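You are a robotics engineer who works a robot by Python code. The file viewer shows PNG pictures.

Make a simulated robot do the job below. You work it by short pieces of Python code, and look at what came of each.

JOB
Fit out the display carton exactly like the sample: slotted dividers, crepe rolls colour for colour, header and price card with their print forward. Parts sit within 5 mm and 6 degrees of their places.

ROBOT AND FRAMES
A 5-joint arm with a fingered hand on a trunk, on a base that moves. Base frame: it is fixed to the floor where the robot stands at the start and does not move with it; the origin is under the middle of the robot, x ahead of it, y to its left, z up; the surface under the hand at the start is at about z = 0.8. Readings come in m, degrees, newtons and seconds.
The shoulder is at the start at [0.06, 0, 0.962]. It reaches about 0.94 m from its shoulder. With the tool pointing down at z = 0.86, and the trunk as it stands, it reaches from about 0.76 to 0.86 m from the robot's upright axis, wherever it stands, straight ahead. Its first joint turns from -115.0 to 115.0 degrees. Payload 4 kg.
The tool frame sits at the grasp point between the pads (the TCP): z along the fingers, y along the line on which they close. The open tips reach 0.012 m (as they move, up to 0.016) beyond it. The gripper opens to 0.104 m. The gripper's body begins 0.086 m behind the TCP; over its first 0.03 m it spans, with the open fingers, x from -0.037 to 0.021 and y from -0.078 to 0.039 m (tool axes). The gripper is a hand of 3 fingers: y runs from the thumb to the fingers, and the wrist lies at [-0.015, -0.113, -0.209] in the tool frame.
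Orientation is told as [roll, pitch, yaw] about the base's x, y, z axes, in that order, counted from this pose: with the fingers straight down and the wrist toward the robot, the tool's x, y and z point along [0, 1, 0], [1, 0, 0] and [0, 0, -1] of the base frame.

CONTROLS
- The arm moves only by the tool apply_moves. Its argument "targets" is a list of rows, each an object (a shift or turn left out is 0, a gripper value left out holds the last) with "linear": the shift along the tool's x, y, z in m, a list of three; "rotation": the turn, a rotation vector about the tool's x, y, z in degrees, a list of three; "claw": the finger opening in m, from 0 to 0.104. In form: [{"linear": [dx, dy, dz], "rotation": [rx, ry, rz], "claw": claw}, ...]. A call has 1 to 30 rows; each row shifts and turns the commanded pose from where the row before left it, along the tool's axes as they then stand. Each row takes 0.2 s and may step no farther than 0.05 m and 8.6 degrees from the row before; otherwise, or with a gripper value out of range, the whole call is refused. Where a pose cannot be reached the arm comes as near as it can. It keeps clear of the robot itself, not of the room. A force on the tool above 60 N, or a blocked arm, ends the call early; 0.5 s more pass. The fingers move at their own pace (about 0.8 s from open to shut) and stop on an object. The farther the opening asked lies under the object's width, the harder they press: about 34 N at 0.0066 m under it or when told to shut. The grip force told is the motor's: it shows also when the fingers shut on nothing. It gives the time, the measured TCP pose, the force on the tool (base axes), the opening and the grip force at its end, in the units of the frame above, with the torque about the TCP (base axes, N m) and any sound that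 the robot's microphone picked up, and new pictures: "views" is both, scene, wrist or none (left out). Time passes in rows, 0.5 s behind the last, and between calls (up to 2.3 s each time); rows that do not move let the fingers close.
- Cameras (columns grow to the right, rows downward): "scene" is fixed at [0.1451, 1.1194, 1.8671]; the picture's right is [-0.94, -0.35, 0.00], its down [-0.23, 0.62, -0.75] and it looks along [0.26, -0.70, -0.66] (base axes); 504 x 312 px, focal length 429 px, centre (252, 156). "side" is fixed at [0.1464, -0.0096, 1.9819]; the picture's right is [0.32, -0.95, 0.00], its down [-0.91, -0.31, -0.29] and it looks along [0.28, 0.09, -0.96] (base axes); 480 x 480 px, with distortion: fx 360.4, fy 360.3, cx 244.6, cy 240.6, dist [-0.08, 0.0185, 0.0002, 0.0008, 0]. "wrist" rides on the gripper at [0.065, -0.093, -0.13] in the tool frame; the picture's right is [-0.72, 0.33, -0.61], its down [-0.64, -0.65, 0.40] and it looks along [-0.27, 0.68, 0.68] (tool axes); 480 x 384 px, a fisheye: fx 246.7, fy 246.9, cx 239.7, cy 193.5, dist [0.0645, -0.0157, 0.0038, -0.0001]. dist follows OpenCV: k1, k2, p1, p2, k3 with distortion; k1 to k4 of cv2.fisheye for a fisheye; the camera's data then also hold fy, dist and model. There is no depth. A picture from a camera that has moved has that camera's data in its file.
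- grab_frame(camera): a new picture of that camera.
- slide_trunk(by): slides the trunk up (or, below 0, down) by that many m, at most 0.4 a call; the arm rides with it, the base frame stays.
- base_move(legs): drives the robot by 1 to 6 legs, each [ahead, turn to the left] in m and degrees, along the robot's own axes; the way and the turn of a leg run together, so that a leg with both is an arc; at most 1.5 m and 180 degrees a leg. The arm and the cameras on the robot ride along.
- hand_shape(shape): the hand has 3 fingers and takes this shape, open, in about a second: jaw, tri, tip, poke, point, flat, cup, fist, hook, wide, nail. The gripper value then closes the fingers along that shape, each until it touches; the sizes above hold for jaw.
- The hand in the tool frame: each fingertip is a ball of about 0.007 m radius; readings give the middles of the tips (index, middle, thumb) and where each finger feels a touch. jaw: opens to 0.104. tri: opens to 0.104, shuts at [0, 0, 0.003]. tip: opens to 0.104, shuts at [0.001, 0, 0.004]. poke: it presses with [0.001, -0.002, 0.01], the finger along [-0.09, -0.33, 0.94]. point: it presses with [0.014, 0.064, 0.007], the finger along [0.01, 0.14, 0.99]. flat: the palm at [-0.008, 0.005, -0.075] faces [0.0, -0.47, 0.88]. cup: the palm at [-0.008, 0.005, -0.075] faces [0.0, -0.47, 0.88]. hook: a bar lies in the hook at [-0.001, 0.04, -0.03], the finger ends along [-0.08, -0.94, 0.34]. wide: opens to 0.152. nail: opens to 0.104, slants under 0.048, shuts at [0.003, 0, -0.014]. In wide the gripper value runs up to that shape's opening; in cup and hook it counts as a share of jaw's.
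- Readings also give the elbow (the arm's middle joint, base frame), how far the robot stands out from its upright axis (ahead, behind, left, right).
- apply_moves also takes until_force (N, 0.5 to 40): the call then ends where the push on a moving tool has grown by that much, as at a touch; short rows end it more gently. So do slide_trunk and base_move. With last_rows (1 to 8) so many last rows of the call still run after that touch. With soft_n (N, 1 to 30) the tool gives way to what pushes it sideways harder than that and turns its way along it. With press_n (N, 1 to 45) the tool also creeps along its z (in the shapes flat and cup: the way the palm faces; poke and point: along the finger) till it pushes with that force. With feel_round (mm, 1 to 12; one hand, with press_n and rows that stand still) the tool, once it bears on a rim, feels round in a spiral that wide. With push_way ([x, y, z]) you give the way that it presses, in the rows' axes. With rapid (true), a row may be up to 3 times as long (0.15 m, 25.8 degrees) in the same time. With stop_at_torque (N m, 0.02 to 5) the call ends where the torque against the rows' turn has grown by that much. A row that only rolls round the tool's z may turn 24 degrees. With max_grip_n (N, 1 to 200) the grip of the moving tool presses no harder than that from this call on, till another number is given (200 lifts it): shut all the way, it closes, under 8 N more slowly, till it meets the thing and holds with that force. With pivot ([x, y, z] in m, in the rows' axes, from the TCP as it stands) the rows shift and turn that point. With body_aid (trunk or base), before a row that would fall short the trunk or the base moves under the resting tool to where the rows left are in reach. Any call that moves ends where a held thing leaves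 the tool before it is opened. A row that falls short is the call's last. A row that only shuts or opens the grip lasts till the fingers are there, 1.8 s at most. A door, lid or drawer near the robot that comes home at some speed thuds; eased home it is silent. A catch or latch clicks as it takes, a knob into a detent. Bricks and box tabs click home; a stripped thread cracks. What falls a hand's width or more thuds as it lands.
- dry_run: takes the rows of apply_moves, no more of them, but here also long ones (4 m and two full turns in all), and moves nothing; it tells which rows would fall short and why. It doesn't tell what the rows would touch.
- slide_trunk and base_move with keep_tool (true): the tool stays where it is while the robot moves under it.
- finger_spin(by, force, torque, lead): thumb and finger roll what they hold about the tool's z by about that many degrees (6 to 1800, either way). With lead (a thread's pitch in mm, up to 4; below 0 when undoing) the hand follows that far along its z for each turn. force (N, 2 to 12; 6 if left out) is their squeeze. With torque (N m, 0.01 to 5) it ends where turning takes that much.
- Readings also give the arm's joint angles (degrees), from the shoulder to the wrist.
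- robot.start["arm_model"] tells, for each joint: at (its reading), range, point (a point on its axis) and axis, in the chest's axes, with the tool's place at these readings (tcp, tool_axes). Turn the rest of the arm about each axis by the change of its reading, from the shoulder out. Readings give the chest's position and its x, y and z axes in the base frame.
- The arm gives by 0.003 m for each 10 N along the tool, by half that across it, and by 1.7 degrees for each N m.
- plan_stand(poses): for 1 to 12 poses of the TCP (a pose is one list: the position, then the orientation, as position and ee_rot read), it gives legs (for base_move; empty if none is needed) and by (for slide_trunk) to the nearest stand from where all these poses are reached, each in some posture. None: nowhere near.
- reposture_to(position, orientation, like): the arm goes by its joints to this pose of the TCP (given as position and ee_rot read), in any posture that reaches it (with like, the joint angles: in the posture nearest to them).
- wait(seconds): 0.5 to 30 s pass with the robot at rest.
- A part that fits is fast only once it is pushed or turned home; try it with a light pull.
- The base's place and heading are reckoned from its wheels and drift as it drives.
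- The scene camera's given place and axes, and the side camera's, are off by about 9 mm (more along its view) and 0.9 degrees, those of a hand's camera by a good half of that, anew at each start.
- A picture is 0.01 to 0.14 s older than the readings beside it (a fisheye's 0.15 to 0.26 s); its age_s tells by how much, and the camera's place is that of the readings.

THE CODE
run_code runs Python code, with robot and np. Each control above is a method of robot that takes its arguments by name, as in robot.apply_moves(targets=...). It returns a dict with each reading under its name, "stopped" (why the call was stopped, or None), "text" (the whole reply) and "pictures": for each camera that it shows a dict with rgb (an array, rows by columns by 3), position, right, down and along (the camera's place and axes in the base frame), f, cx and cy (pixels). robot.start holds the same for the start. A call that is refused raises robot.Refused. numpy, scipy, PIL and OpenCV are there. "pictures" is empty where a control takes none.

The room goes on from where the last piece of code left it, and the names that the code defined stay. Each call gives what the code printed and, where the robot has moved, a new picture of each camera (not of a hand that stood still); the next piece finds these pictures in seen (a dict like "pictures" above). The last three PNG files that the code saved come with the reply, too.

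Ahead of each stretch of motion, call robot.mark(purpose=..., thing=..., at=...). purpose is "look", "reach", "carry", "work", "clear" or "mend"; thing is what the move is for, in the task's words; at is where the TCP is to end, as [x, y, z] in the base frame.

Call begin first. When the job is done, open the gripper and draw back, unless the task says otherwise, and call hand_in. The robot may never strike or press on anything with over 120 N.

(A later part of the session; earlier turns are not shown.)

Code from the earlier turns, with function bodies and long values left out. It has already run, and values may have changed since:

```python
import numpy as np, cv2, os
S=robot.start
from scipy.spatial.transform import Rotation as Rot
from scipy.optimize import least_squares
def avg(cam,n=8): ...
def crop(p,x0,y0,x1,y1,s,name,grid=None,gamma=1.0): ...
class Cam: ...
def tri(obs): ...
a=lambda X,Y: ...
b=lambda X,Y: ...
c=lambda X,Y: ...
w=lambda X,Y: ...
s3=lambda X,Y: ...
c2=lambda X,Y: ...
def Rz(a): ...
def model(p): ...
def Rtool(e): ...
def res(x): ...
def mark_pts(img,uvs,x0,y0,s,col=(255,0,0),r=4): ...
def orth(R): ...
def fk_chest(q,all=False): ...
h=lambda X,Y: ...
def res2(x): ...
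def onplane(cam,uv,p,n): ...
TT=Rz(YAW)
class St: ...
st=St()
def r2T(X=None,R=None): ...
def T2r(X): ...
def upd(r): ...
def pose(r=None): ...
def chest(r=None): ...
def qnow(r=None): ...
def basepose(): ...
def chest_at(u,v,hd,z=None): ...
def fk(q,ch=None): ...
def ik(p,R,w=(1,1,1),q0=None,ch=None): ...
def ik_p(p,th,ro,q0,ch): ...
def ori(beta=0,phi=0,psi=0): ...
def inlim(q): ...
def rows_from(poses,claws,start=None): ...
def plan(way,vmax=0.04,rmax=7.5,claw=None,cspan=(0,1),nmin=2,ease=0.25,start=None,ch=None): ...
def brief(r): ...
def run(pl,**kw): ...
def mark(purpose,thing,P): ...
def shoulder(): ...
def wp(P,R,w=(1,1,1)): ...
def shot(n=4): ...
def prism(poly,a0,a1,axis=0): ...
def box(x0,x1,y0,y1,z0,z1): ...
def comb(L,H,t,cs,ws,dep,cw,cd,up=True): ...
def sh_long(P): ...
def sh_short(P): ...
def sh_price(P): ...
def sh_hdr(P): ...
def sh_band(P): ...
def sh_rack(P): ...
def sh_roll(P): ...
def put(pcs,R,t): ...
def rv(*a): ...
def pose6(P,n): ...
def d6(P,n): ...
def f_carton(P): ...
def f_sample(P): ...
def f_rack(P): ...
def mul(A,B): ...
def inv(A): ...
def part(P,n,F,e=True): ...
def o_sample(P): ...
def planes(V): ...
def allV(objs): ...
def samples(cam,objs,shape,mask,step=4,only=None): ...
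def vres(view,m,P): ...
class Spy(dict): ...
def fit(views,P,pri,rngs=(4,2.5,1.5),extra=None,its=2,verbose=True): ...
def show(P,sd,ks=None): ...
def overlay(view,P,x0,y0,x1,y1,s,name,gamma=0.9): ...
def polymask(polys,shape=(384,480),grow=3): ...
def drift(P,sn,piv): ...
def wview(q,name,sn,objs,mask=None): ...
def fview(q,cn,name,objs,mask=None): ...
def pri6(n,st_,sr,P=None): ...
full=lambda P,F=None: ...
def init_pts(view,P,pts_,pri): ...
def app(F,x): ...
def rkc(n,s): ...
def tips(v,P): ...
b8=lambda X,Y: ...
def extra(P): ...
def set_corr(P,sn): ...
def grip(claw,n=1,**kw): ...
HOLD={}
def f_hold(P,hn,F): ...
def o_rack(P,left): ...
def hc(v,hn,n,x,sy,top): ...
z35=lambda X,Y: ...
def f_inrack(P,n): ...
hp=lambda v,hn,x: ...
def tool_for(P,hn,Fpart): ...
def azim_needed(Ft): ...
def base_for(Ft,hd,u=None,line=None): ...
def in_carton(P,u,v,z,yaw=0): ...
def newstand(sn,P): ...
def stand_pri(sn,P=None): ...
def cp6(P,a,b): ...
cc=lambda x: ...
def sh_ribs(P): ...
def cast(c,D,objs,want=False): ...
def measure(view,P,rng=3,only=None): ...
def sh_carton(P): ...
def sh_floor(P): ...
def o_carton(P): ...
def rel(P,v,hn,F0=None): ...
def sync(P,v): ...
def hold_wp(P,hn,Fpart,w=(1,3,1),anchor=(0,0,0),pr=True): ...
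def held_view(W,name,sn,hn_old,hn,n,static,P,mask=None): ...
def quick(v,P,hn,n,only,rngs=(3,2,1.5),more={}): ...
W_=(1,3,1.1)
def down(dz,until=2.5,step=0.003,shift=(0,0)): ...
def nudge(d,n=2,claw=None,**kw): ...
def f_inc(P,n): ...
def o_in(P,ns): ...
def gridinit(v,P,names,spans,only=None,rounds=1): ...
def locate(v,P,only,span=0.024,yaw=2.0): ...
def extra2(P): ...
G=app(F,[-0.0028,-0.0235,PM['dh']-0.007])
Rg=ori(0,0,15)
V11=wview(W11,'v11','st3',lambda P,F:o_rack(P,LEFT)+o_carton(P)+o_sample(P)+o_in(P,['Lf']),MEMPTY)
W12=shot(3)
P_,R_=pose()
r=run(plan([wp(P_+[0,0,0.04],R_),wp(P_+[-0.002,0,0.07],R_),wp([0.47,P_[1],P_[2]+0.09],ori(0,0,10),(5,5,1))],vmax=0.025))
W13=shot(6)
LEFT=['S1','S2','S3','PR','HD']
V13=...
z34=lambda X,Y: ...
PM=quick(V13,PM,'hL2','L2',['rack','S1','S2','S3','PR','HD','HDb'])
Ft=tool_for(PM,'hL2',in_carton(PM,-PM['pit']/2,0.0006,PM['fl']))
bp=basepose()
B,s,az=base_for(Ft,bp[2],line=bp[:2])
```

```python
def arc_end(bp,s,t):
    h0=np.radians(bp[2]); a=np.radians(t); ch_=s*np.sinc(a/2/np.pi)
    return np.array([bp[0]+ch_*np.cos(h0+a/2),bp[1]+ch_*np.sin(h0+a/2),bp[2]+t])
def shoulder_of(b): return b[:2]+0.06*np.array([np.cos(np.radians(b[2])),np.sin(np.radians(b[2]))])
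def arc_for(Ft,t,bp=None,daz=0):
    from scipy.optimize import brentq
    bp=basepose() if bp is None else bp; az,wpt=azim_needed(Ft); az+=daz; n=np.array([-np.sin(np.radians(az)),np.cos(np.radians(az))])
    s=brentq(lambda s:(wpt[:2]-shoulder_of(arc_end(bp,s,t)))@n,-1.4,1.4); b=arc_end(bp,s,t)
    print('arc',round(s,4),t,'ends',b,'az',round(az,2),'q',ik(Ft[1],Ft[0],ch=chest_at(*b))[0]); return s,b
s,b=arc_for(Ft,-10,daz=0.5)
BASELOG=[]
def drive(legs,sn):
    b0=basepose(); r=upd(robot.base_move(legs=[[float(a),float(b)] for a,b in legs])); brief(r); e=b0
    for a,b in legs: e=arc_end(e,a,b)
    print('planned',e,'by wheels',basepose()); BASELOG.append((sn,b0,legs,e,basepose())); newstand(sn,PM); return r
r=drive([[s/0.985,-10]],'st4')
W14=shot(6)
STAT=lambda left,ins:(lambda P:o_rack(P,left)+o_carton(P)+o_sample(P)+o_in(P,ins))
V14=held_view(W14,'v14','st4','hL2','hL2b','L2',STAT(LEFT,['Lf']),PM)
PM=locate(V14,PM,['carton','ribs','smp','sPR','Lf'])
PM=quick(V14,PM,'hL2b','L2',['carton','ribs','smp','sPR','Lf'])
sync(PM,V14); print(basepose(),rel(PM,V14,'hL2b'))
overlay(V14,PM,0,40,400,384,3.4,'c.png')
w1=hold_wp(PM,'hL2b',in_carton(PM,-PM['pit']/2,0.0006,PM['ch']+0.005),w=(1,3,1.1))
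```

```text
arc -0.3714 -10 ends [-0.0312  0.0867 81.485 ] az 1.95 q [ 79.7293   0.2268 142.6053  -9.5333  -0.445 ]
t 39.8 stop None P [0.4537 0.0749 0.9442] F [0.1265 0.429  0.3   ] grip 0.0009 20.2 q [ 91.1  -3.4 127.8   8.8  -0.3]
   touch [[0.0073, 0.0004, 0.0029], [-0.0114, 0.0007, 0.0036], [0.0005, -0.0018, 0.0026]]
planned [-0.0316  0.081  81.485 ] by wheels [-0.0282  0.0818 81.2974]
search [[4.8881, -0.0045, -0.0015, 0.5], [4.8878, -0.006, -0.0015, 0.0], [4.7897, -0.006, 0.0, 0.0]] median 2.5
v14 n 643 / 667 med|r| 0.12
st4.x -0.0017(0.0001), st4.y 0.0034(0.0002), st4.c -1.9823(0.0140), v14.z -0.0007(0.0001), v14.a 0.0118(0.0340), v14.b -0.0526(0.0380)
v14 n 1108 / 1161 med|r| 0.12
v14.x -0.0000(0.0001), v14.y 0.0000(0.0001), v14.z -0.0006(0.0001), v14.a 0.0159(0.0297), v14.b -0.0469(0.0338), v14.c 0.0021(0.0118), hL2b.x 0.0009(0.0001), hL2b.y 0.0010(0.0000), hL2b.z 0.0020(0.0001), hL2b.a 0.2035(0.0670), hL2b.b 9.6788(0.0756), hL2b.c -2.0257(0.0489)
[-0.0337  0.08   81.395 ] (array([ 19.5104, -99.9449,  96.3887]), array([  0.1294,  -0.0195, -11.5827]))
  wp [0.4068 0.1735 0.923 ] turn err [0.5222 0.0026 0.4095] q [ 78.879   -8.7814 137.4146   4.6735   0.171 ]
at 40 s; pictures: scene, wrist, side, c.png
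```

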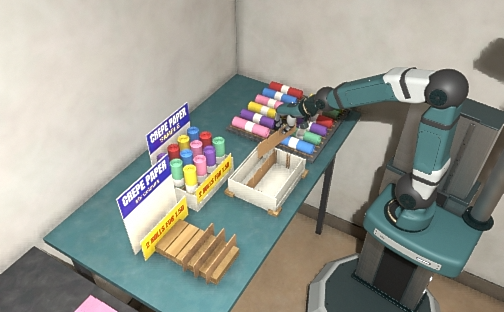

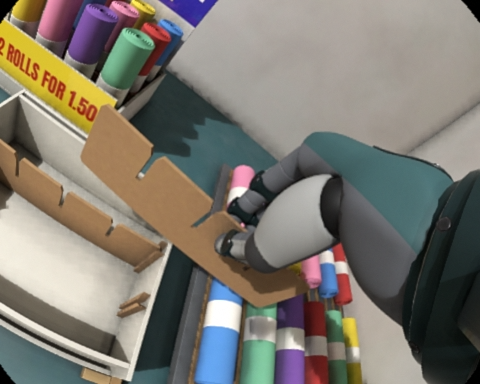

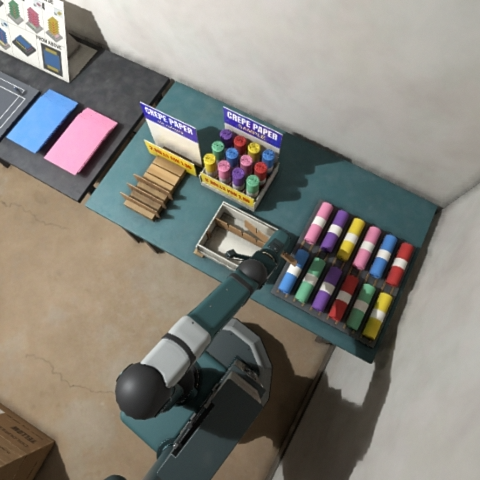

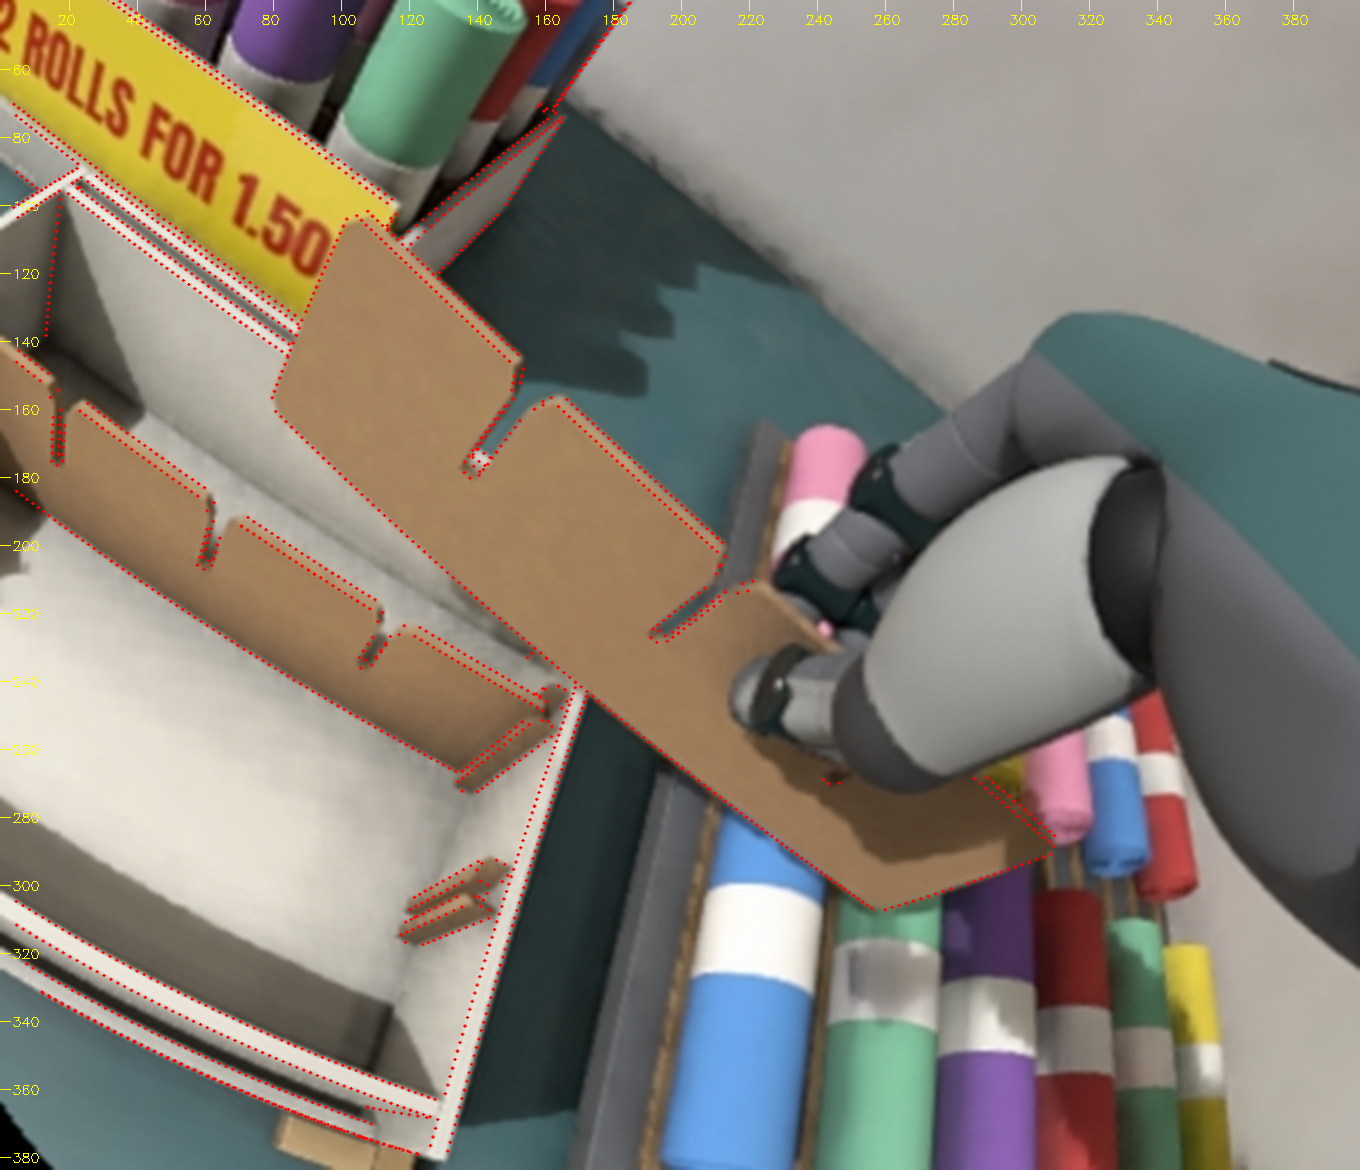

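```python
P_,R_=pose(); mid=w1[0]+0.25*(P_-w1[0]); mid[2]=w1[0][2]+0.012
r=run(plan([wp(mid,ori(-1,0,9.7),(3,3,1)),w1],vmax=0.025,rmax=4))
W15=shot(6)
V15=held_view(W15,'v15','st4','hL2b','hL2c','L2',STAT(LEFT,['Lf']),PM)
PM=quick(V15,PM,'hL2c','L2',['carton','ribs','smp','sPR','Lf'])
print(rel(PM,V15,'hL2c'))
overlay(V15,PM,0,60,340,384,4,'c.png')
```

```text
t 41.3 stop None P [0.4068 0.1738 0.9224] F [ 0.4114 -0.0281 -0.8   ] grip 0.0009 20.4 q [ 78.9  -8.7 137.4   4.3   0.1]
   touch [[0.0058, 0.0005, 0.0026], [-0.0112, -0.0002, 0.0033], [0.0007, -0.002, 0.0035]]
   joints allow a turn about the tool's z of [0.0, 0.0]
   err mm [-0.0287  0.2921 -0.6278] deg [-0.0368 -0.3112  0.1681] rows 6
v15 n 1290 / 1366 med|r| 0.13
v15.x -0.0018(0.0001), v15.y 0.0009(0.0000), v15.z -0.0021(0.0000), v15.a 0.0907(0.0203), v15.b -0.1402(0.0322), v15.c 0.2634(0.0114), hL2c.x 0.0008(0.0001), hL2c.y 0.0009(0.0000), hL2c.z 0.0021(0.0001), hL2c.a 0.2860(0.0643), hL2c.b 9.4616(0.0678), hL2c.c -1.9158(0.0471)
(array([-25.7542,  -1.0666,  75.7056]), array([ 0.4647, -0.4372,  0.4117]))
at 41 s; pictures: scene, wrist, side, c.png
```

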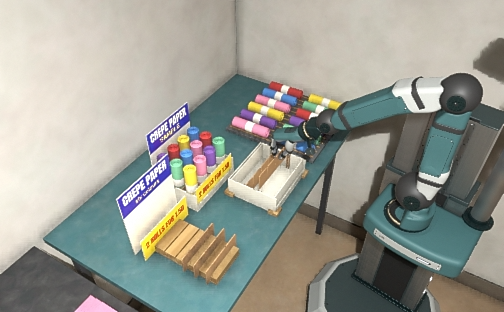

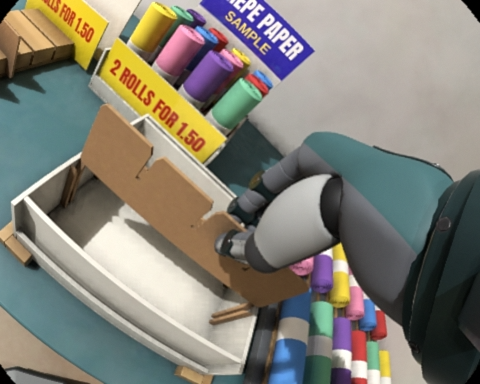

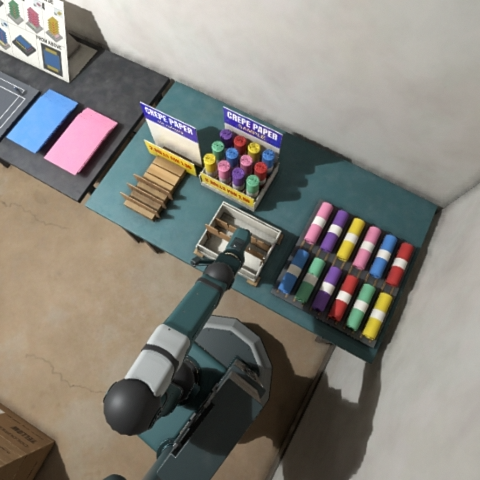

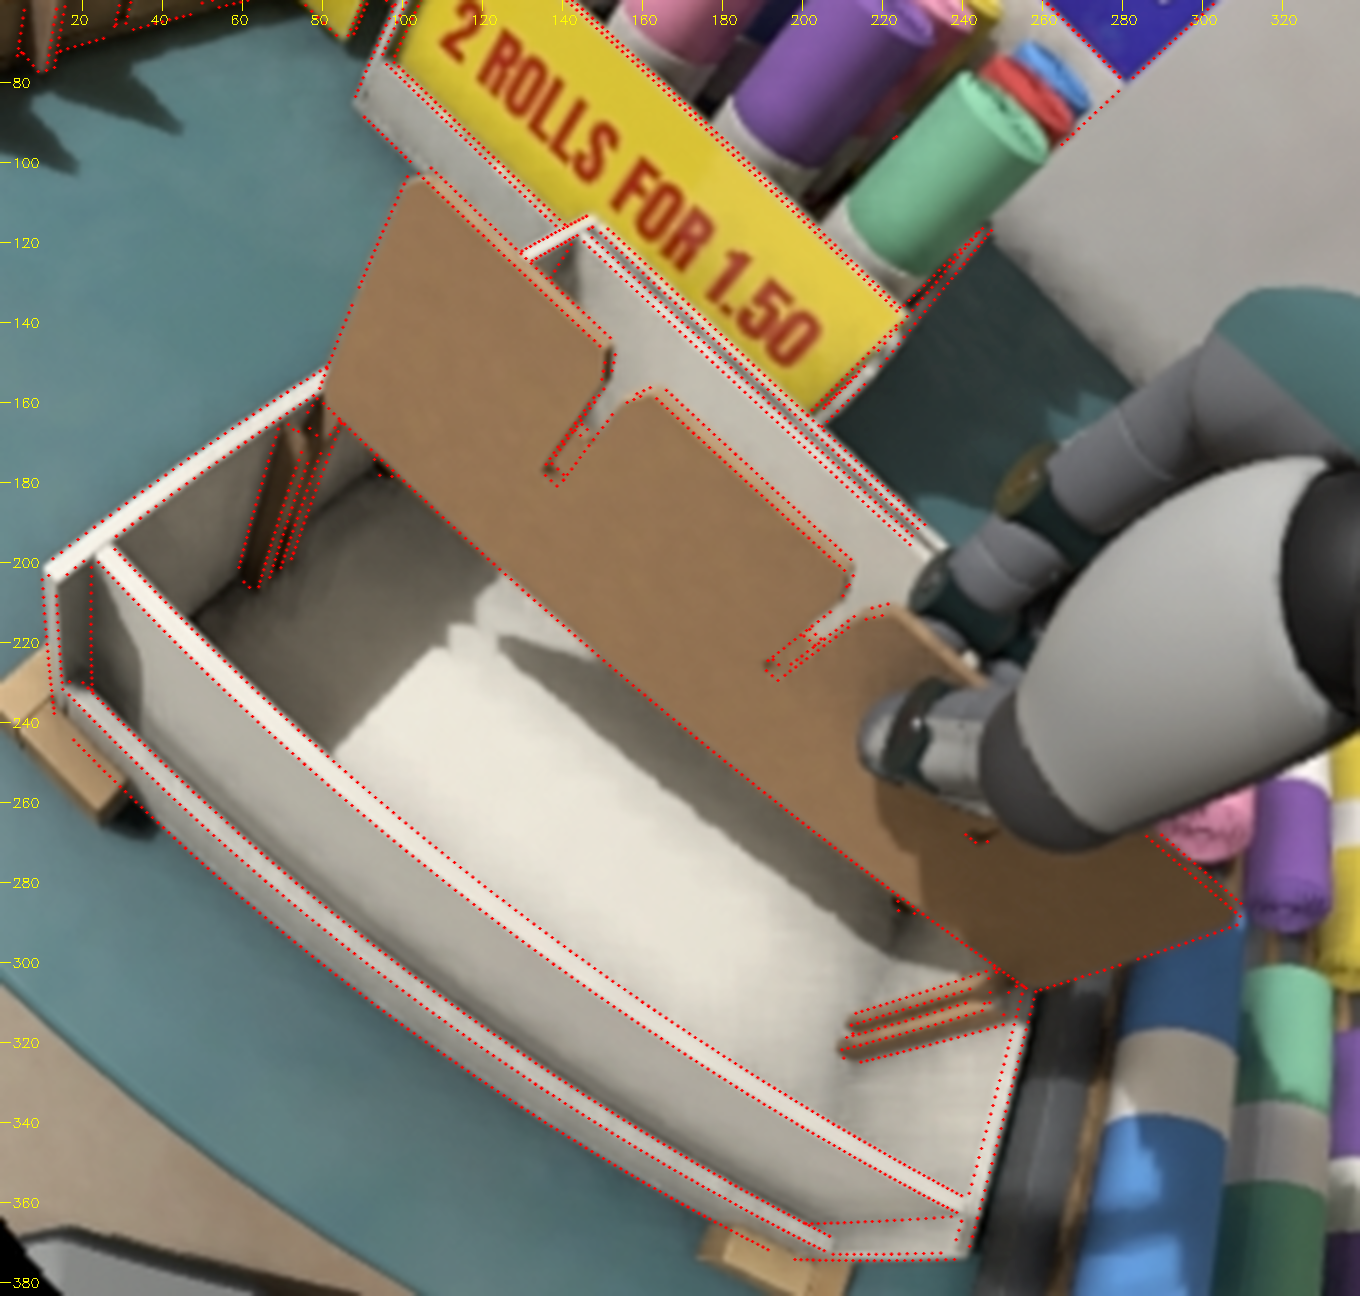

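```python
sync(PM,V15)
way=[hold_wp(PM,'hL2c',in_carton(PM,-PM['pit']/2,0.0006,z),w=W_) for z in(PM['ch']+0.002,PM['ch']-0.01,PM['fl']+0.006)]
r=run(plan(way,vmax=0.005,rmax=2,ease=0.1),until_force=4)
W16=shot(6)
V16=held_view(W16,'v16','st4','hL2c','hL2d','L2',STAT(LEFT,['Lf']),PM); cp6(PM,'v15','v16')
PM=quick(V16,PM,'hL2d','L2',['carton','ribs','smp','sPR','Lf'],more=pri6('inLf',[.0005,.002,0],[0,0.7,0.3],PM))
print(rel(PM,V16,'hL2d'))
overlay(V16,PM,0,60,340,384,4,'c.png');
```

```text
wp [0.407  0.1734 0.9199] turn err [0.7036 0.0037 0.5478] q [ 78.7344  -8.2928 137.7464   4.0559   0.3573] 
  wp [0.407  0.1734 0.9079] turn err [0.7036 0.0037 0.5478] q [ 78.7344  -6.8786 138.7129   1.6752   0.3573] 
  wp [0.407  0.1734 0.8577] turn err [0.7035 0.0037 0.5478] q [ 78.7345   0.1285 141.9337  -8.5527   0.3571] 
t 42.8 stop stopped in row 5: the force on the tool changed by as much as was asked; the commanded pose now lies on the row's line, as far along as the tool got P [0.4073 0.1744 0.9143] F [-0.0523 -2.549   0.7   ] grip 0.0009 19.5 q [ 78.8  -7.2 137.9   3.1   0.4]
   touch [[0.0063, 0.001, 0.0018], [-0.0113, 0.0002, 0.0032], [-0.0001, -0.0016, 0.003]]
   joints allow a turn about the tool's z of [0.0, 0.0]
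   stopped in row 5 the force on the tool changed by as much as was asked; the commanded pose now lies on the row's line, as far along as the tool got
   err mm [ 0.3167  0.9534 56.5679] deg [ 0.0237  0.279  -0.0222] rows 15
v16 n 1261 / 1393 med|r| 0.17
v16.x -0.0013(0.0001), v16.y -0.0001(0.0000), v16.z 0.0005(0.0000), v16.a -0.0512(0.0194), v16.b 0.0474(0.0313), v16.c 0.0443(0.0114), inLf.x 0.0008(0.0004), inLf.y 0.0006(0.0020), inLf.b 0.0794(0.4207), inLf.c -0.0172(0.2332), hL2d.x 0.0009(0.0001), hL2d.y 0.0003(0.0001), hL2d.z 0.0031(0.0001), hL2d.a 0.1559(0.0779), hL2d.b 9.3666(0.1109), hL2d.c -3.1285(0.0599)
(array([-26.5326,   1.5229,  64.3214]), array([ 0.7543,  0.1429, -0.7303]))
at 43 s; pictures: scene, wrist, side, c.png
```

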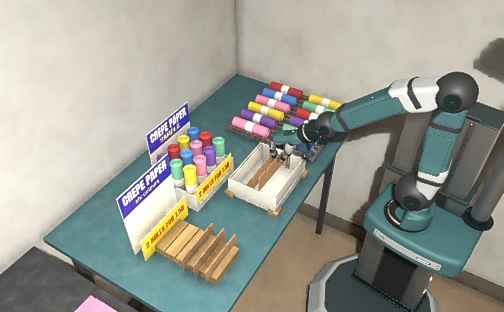

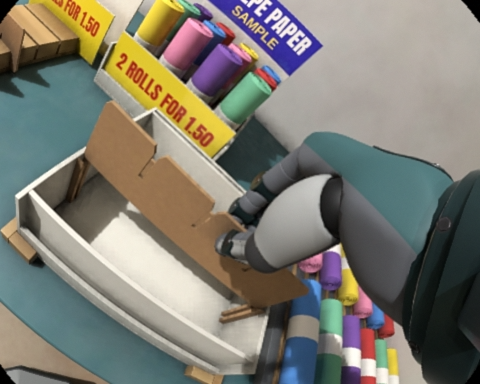

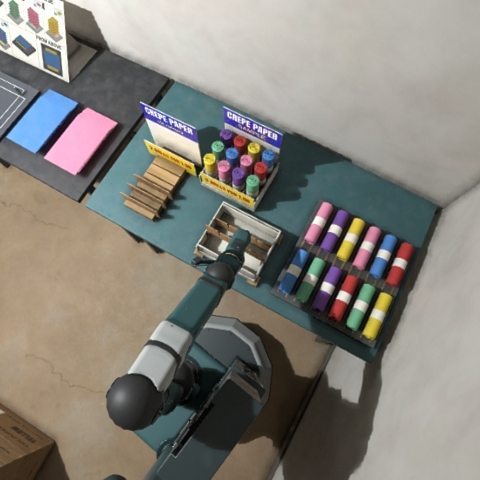

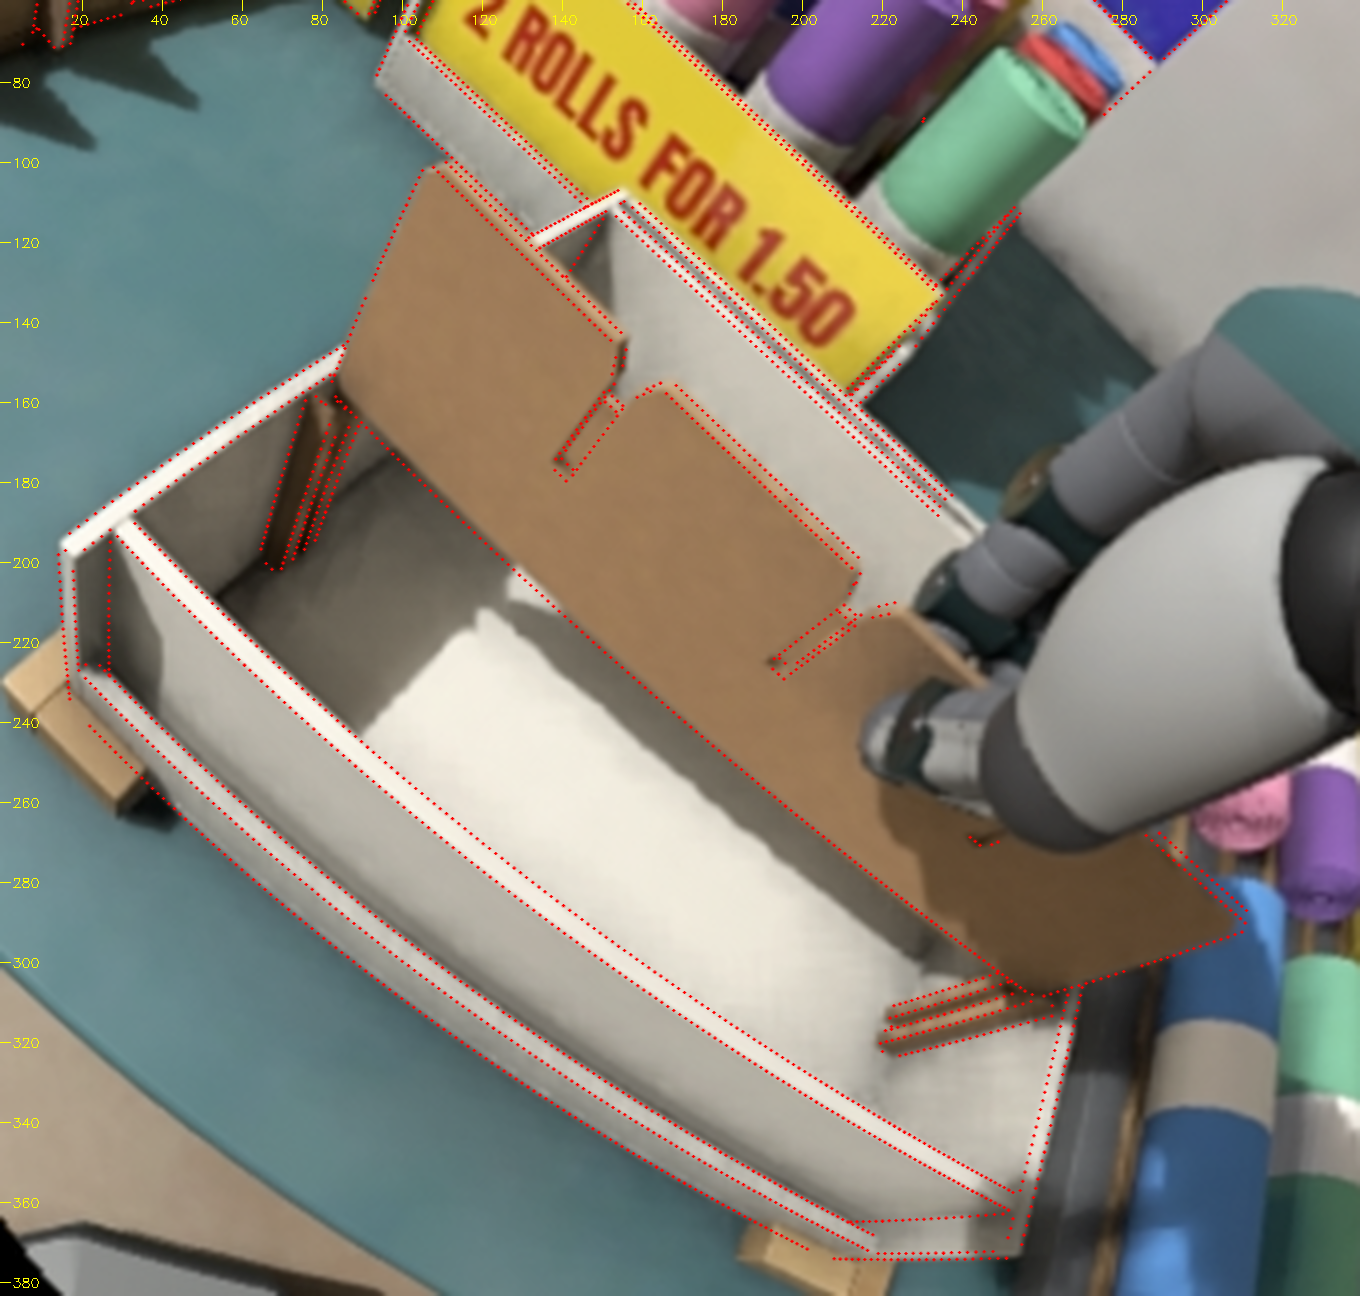

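```python
def rpose(r=None):
    r=r or st.r; return r2T(r['position'],Rtool(r['ee_rot']))
def rchest(r=None):
    r=r or st.r; return r2T(r['chest position'],orth(np.array(r['chest axes']).T))
def fuse(r=None,prev=None):
    r=r or st.r; qr=qnow(r); c,Rc=rchest(r); p,R=rpose(r)
    def f(q):
        P,Q=fk(q,(c,Rc)); o=[(q-qr)/0.1,(P-p)/0.0012,np.degrees(Rot.from_matrix(Q@R.T).as_rotvec())/0.15]
        if prev is not None: o.append((q-prev)/0.15)
        return np.concatenate(o)
    return least_squares(f,qr).x
def pose(r=None): return fk(st.q,st.ch)
def chest(r=None): return st.ch
def sync(P,v):
    set_corr(P,v['sn']); Rf,pf=v['tool'](P); p_,R_=rpose(v['r']); st.corr[[0,1,3]]+=pf-p_
    st.q=fuse(v['r']); pc,Rc=fk_chest(st.q); Rch=Rf@Rc.T; st.ch=(pf-Rch@pc,Rch); st.cz=v['r']['chest position'][2]
def ik(p,R,w=(1,1,1),q0=None,ch=None):
    ch=ch or chest(); W=np.array(w,float)
    if q0 is None:
        d=ch[1].T@(p-ch[0])-[0.06,0,0]; az=-np.degrees(np.arctan2(d[1],d[0]))
        starts=[np.array([az,20,110,15,ro]) for ro in(-70,0,70)]
    else: starts=[q0]
    def f(q):
        P,Q=fk(q,ch); e=Rot.from_matrix(Q@R.T).as_rotvec()
        return np.r_[(P-p)*200,(W*e if W.ndim==1 else W@e)]
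    best=min((least_squares(f,s,x_scale=10,xtol=1e-10) for s in starts),key=lambda s:s.cost+(0 if s.x[2]>22 else 1))
    P,Q=fk(best.x,ch); return best.x,np.degrees(Rot.from_matrix(Q@R.T).as_rotvec()),P-p
def brief(r):
    P,R=rpose(r)
    print('t',r['t'],'| stop',(r['stopped'] or '-')[:60],'| P',P,'F',np.round(TT.T@np.array(r['ft_force']),1),'grip',r['grip_width'],r['grip_force'],'q',qnow(r))
    for k in r:
        if k not in S and k!='taken' and not k.startswith(('joints allow','stopped in')): print('  ',k,r[k])
def run(pl,**kw):
    poses,claws,J=pl; rows=rows_from(poses,claws)
    for i in range(0,len(rows),30):
        r=upd(robot.apply_moves(targets=rows[i:i+30],**kw))
        if r['stopped']: break
    if claws[-1] is not None: st.claw=claws[-1]
    dz=r['chest position'][2]-st.cz
    if abs(dz)>0.002: print('trunk moved',dz); st.ch=(st.ch[0]+[0,0,dz],st.ch[1]); st.cz+=dz
    brief(r); P,R=rpose(r)
    if r['stopped']: st.q=fuse(r)
    else: st.q=ik(*poses[-1],q0=qnow(r))[0]
    print('   err mm',np.round((P-poses[-1][0])*1e3,1),'deg',np.round(np.degrees(Rot.from_matrix(R@poses[-1][1].T).as_rotvec()),2),'rows',len(rows))
    return r
def line(d,n,w=(1,1,1),lat=2,claw=None):
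    """straight move by d; the sideways part is done in the first lat rows"""
    P_,R_=pose(); d=np.array(d,float); poses=[]; q=st.q; J=[]
    for i in range(n):
        k=min(1,(i+1)/min(lat,n)); p=P_+[d[0]*k,d[1]*k,d[2]*(i+1)/n]; q=ik(p,R_,w,q0=q)[0]; poses.append((p,fk(q)[1])); J.append(q)
    return poses,[claw]*n,J
def drive(legs,sn):
    b0=basepose(); c0,R0=rchest(); r=upd(robot.base_move(legs=[[float(a),float(b)] for a,b in legs])); brief(r); e=b0
    for a,b in legs: e=arc_end(e,a,b)
    st.ch=tuple(rchest()); print('planned',e,'by wheels',basepose()); BASELOG.append((sn,b0,legs,e,basepose())); newstand(sn,PM); return r
sync(PM,V16); print(basepose(),chest()[1][2])
way=[hold_wp(PM,'hL2d',in_carton(PM,-PM['pit']/2,0.0002,z),w=(2,3,1)) for z in(0.063,PM['ch']-0.02,PM['fl']+0.006)]
r=run(plan(way,vmax=0.005,rmax=2,ease=0.1),until_force=4)
W17=shot(6)
V17=held_view(W17,'v17','st4','hL2d','hL2e','L2',STAT(LEFT,['Lf']),PM); cp6(PM,'v16','v17')
PM=quick(V17,PM,'hL2e','L2',['carton','ribs','smp','sPR','Lf'],more=pri6('inLf',[.0005,.002,0],[0,0.7,0.3],PM))
print(rel(PM,V17,'hL2e'))
overlay(V17,PM,0,60,340,384,4,'c.png');
```

```text
[-0.0344  0.0803 81.372 ] [ 0.0011 -0.0002  1.    ]
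  wp [0.4068 0.1743 0.9105] turn err [-0.0011 -0.     -0.004 ] q [ 78.7338  -7.1422 138.0124   2.7865  -0.6522] 
  wp [0.4068 0.1743 0.8972] turn err [-0.0014 -0.     -0.0054] q [ 78.7356  -5.5057 139.0304   0.1319  -0.6527] 
  wp [0.4067 0.1743 0.857 ] turn err [-0.0026 -0.0001 -0.0097] q [ 78.7409   0.1702 141.5282  -8.0417  -0.6543] 
t 44.7 | stop stopped in row 7: the force on the tool changed by as much a | P [0.4071 0.1729 0.8943] F [ 0.7 -3.8  1.4] grip 0.0009 20.6 q [ 78.9  -5.1 139.4  -0.8  -0.3]
   touch [[0.006, 0.002, 0.0024], [-0.0112, 0.0001, 0.0025], [0.0001, -0.0016, 0.0033]]
   err mm [ 0.4 -1.4 37.3] deg [ 0.22 -0.13 -0.36] rows 13
v17 n 969 / 1489 med|r| 0.39
v17.x -0.0027(0.0001), v17.y -0.0012(0.0000), v17.z 0.0032(0.0001), v17.a -0.0262(0.0243), v17.b 0.9477(0.0409), v17.c 0.0697(0.0176), inLf.x 0.0006(0.0004), inLf.y 0.0005(0.0004), inLf.b -0.4235(0.4462), inLf.c -0.0310(0.2976), hL2e.x -0.0000(0.0002), hL2e.y -0.0001(0.0001), hL2e.z 0.0049(0.0002), hL2e.a 0.8173(0.1886), hL2e.b 10.3454(0.2054), hL2e.c -2.3635(0.1153)
(array([-29.07  ,  -1.6059,  46.3105]), array([1.737 , 0.878 , 0.5355]))
at 45 s; pictures: scene, wrist, side, c.png
```

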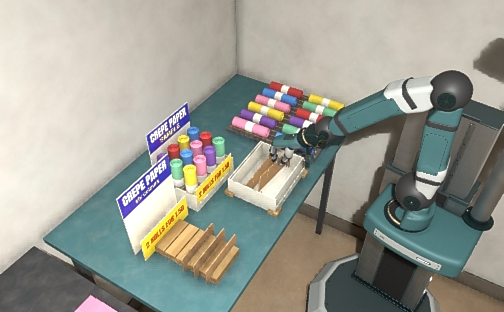

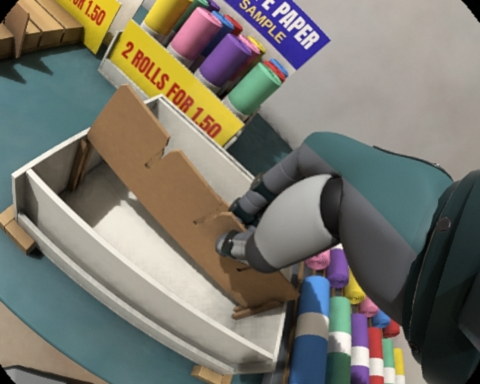

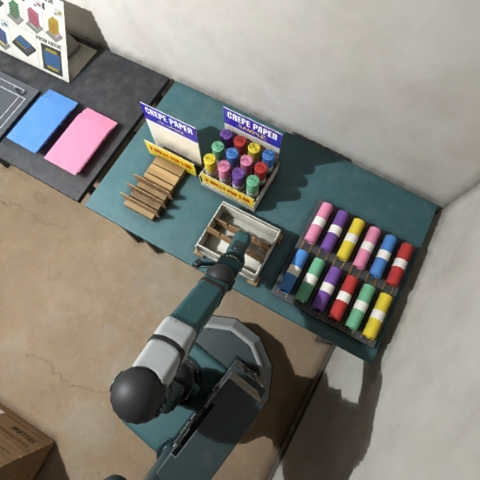

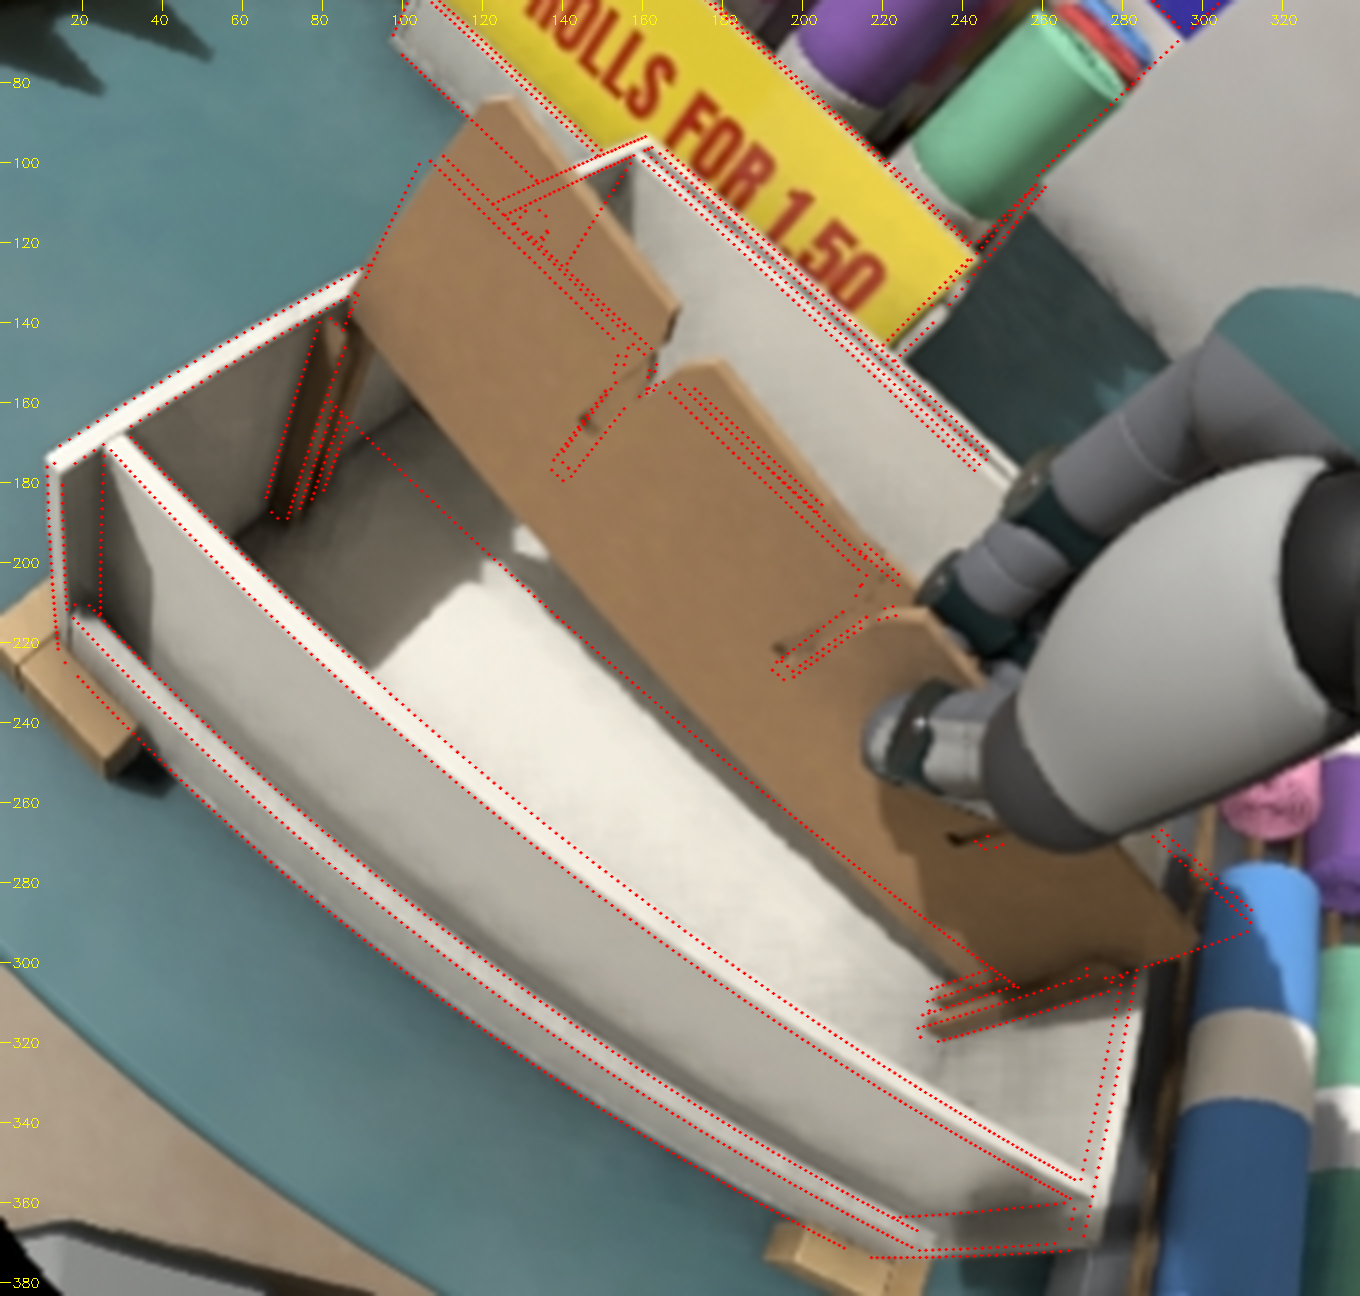

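```python
z4=lambda X,Y:(X/4,60+Y/4)
crop(W17,60,100,130,170,14,'a.png',10,0.8)
crop(W16,55,125,125,195,14,'b.png',10,0.8)
def f_carton(P,tag=''): return Rz(P['cyaw']+P.get(tag+'dc',0)),np.array([P['cu']+P.get(tag+'du',0),P['cv']+P.get(tag+'dv',0),P['zt']])
Q=dict(PM); cp6(Q,'v16','v17'); cp6(Q,'hL2c','hL2e')
Q=init_pts(V17,Q,[(hc(V17,'hL2e','L',0,1,1),z4(498,96)),(hc(V17,'hL2e','L',-.0015,1,0),z4(350,305)),(hc(V17,'hL2e','L',-.0015,-1,1),z4(1200,940)),
  (hp(V17,'hL2e',lambda P:[0,P['pit'],P['dh']-P['sdep']]),z4(590,428)),(hp(V17,'hL2e',lambda P:[0,P['pit']-.0045,P['dh']]),z4(716,365)),(hp(V17,'hL2e',lambda P:[0,-.0045,P['dh']]),z4(920,611)),(hp(V17,'hL2e',lambda P:[0,P['pit']+.0045,P['dh']]),z4(678,312))],pri6('hL2e',[.001,.004,.004],[12,3,3],Q))
vv=dict(V17); vv['only']=['L2']; vv['step']=3
Q,sd=fit([vv],Q,pri6('hL2e',[.001,.004,.004],[3,3,3],Q),rngs=(3,2,1.5)); show(Q,sd)
vv['only']=['smp','sPR','sHD','sHDb','rack','S1','S2','S3','PR']
Q,sd=fit([vv],Q,pri6('v17',.0015,.2),rngs=(3,2,1.5)); show(Q,sd)
vv['only']=['carton','ribs']
Q,sd=fit([vv],Q,{'du':(0,.004),'dv':(0,.004),'dc':(0,1)},rngs=(5,3,2,1.5)); show(Q,sd)
print(rel(Q,V17,'hL2e'))
overlay(V17,Q,0,60,340,384,4,'c.png');
```

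```text
init {'hL2e.x': 0.0027, 'hL2e.y': -0.0017, 'hL2e.z': 0.0007, 'hL2e.a': 9.2009, 'hL2e.b': 6.4101, 'hL2e.c': -3.5234} [ 0.  -0.5 -0.6  0.3  0.   0.8  0.5 -0.2 -0.4 -0.6  0.2 -0.1 -0.1  1.4]
v17 n 253 / 290 med|r| 0.1
hL2e.x 0.0009(0.0001), hL2e.y -0.0014(0.0001), hL2e.z 0.0023(0.0001), hL2e.a 9.5528(0.0703), hL2e.b 8.0224(0.0775), hL2e.c -4.0070(0.0624)
v17 n 446 / 475 med|r| 0.13
v17.x -0.0000(0.0003), v17.y -0.0008(0.0002), v17.z 0.0002(0.0002), v17.a 0.0493(0.0328), v17.b -0.0884(0.0443), v17.c 0.1115(0.0518)
v17 n 597 / 893 med|r| 0.36
du 0.0011(0.0000), dv 0.0022(0.0000), dc 0.4894(0.0178)
(array([-26.5003,   5.0893,  50.6236]), array([ 9.5999, -1.2334, -1.0925]))
at 45 s; pictures: a.png, b.png, c.png
```

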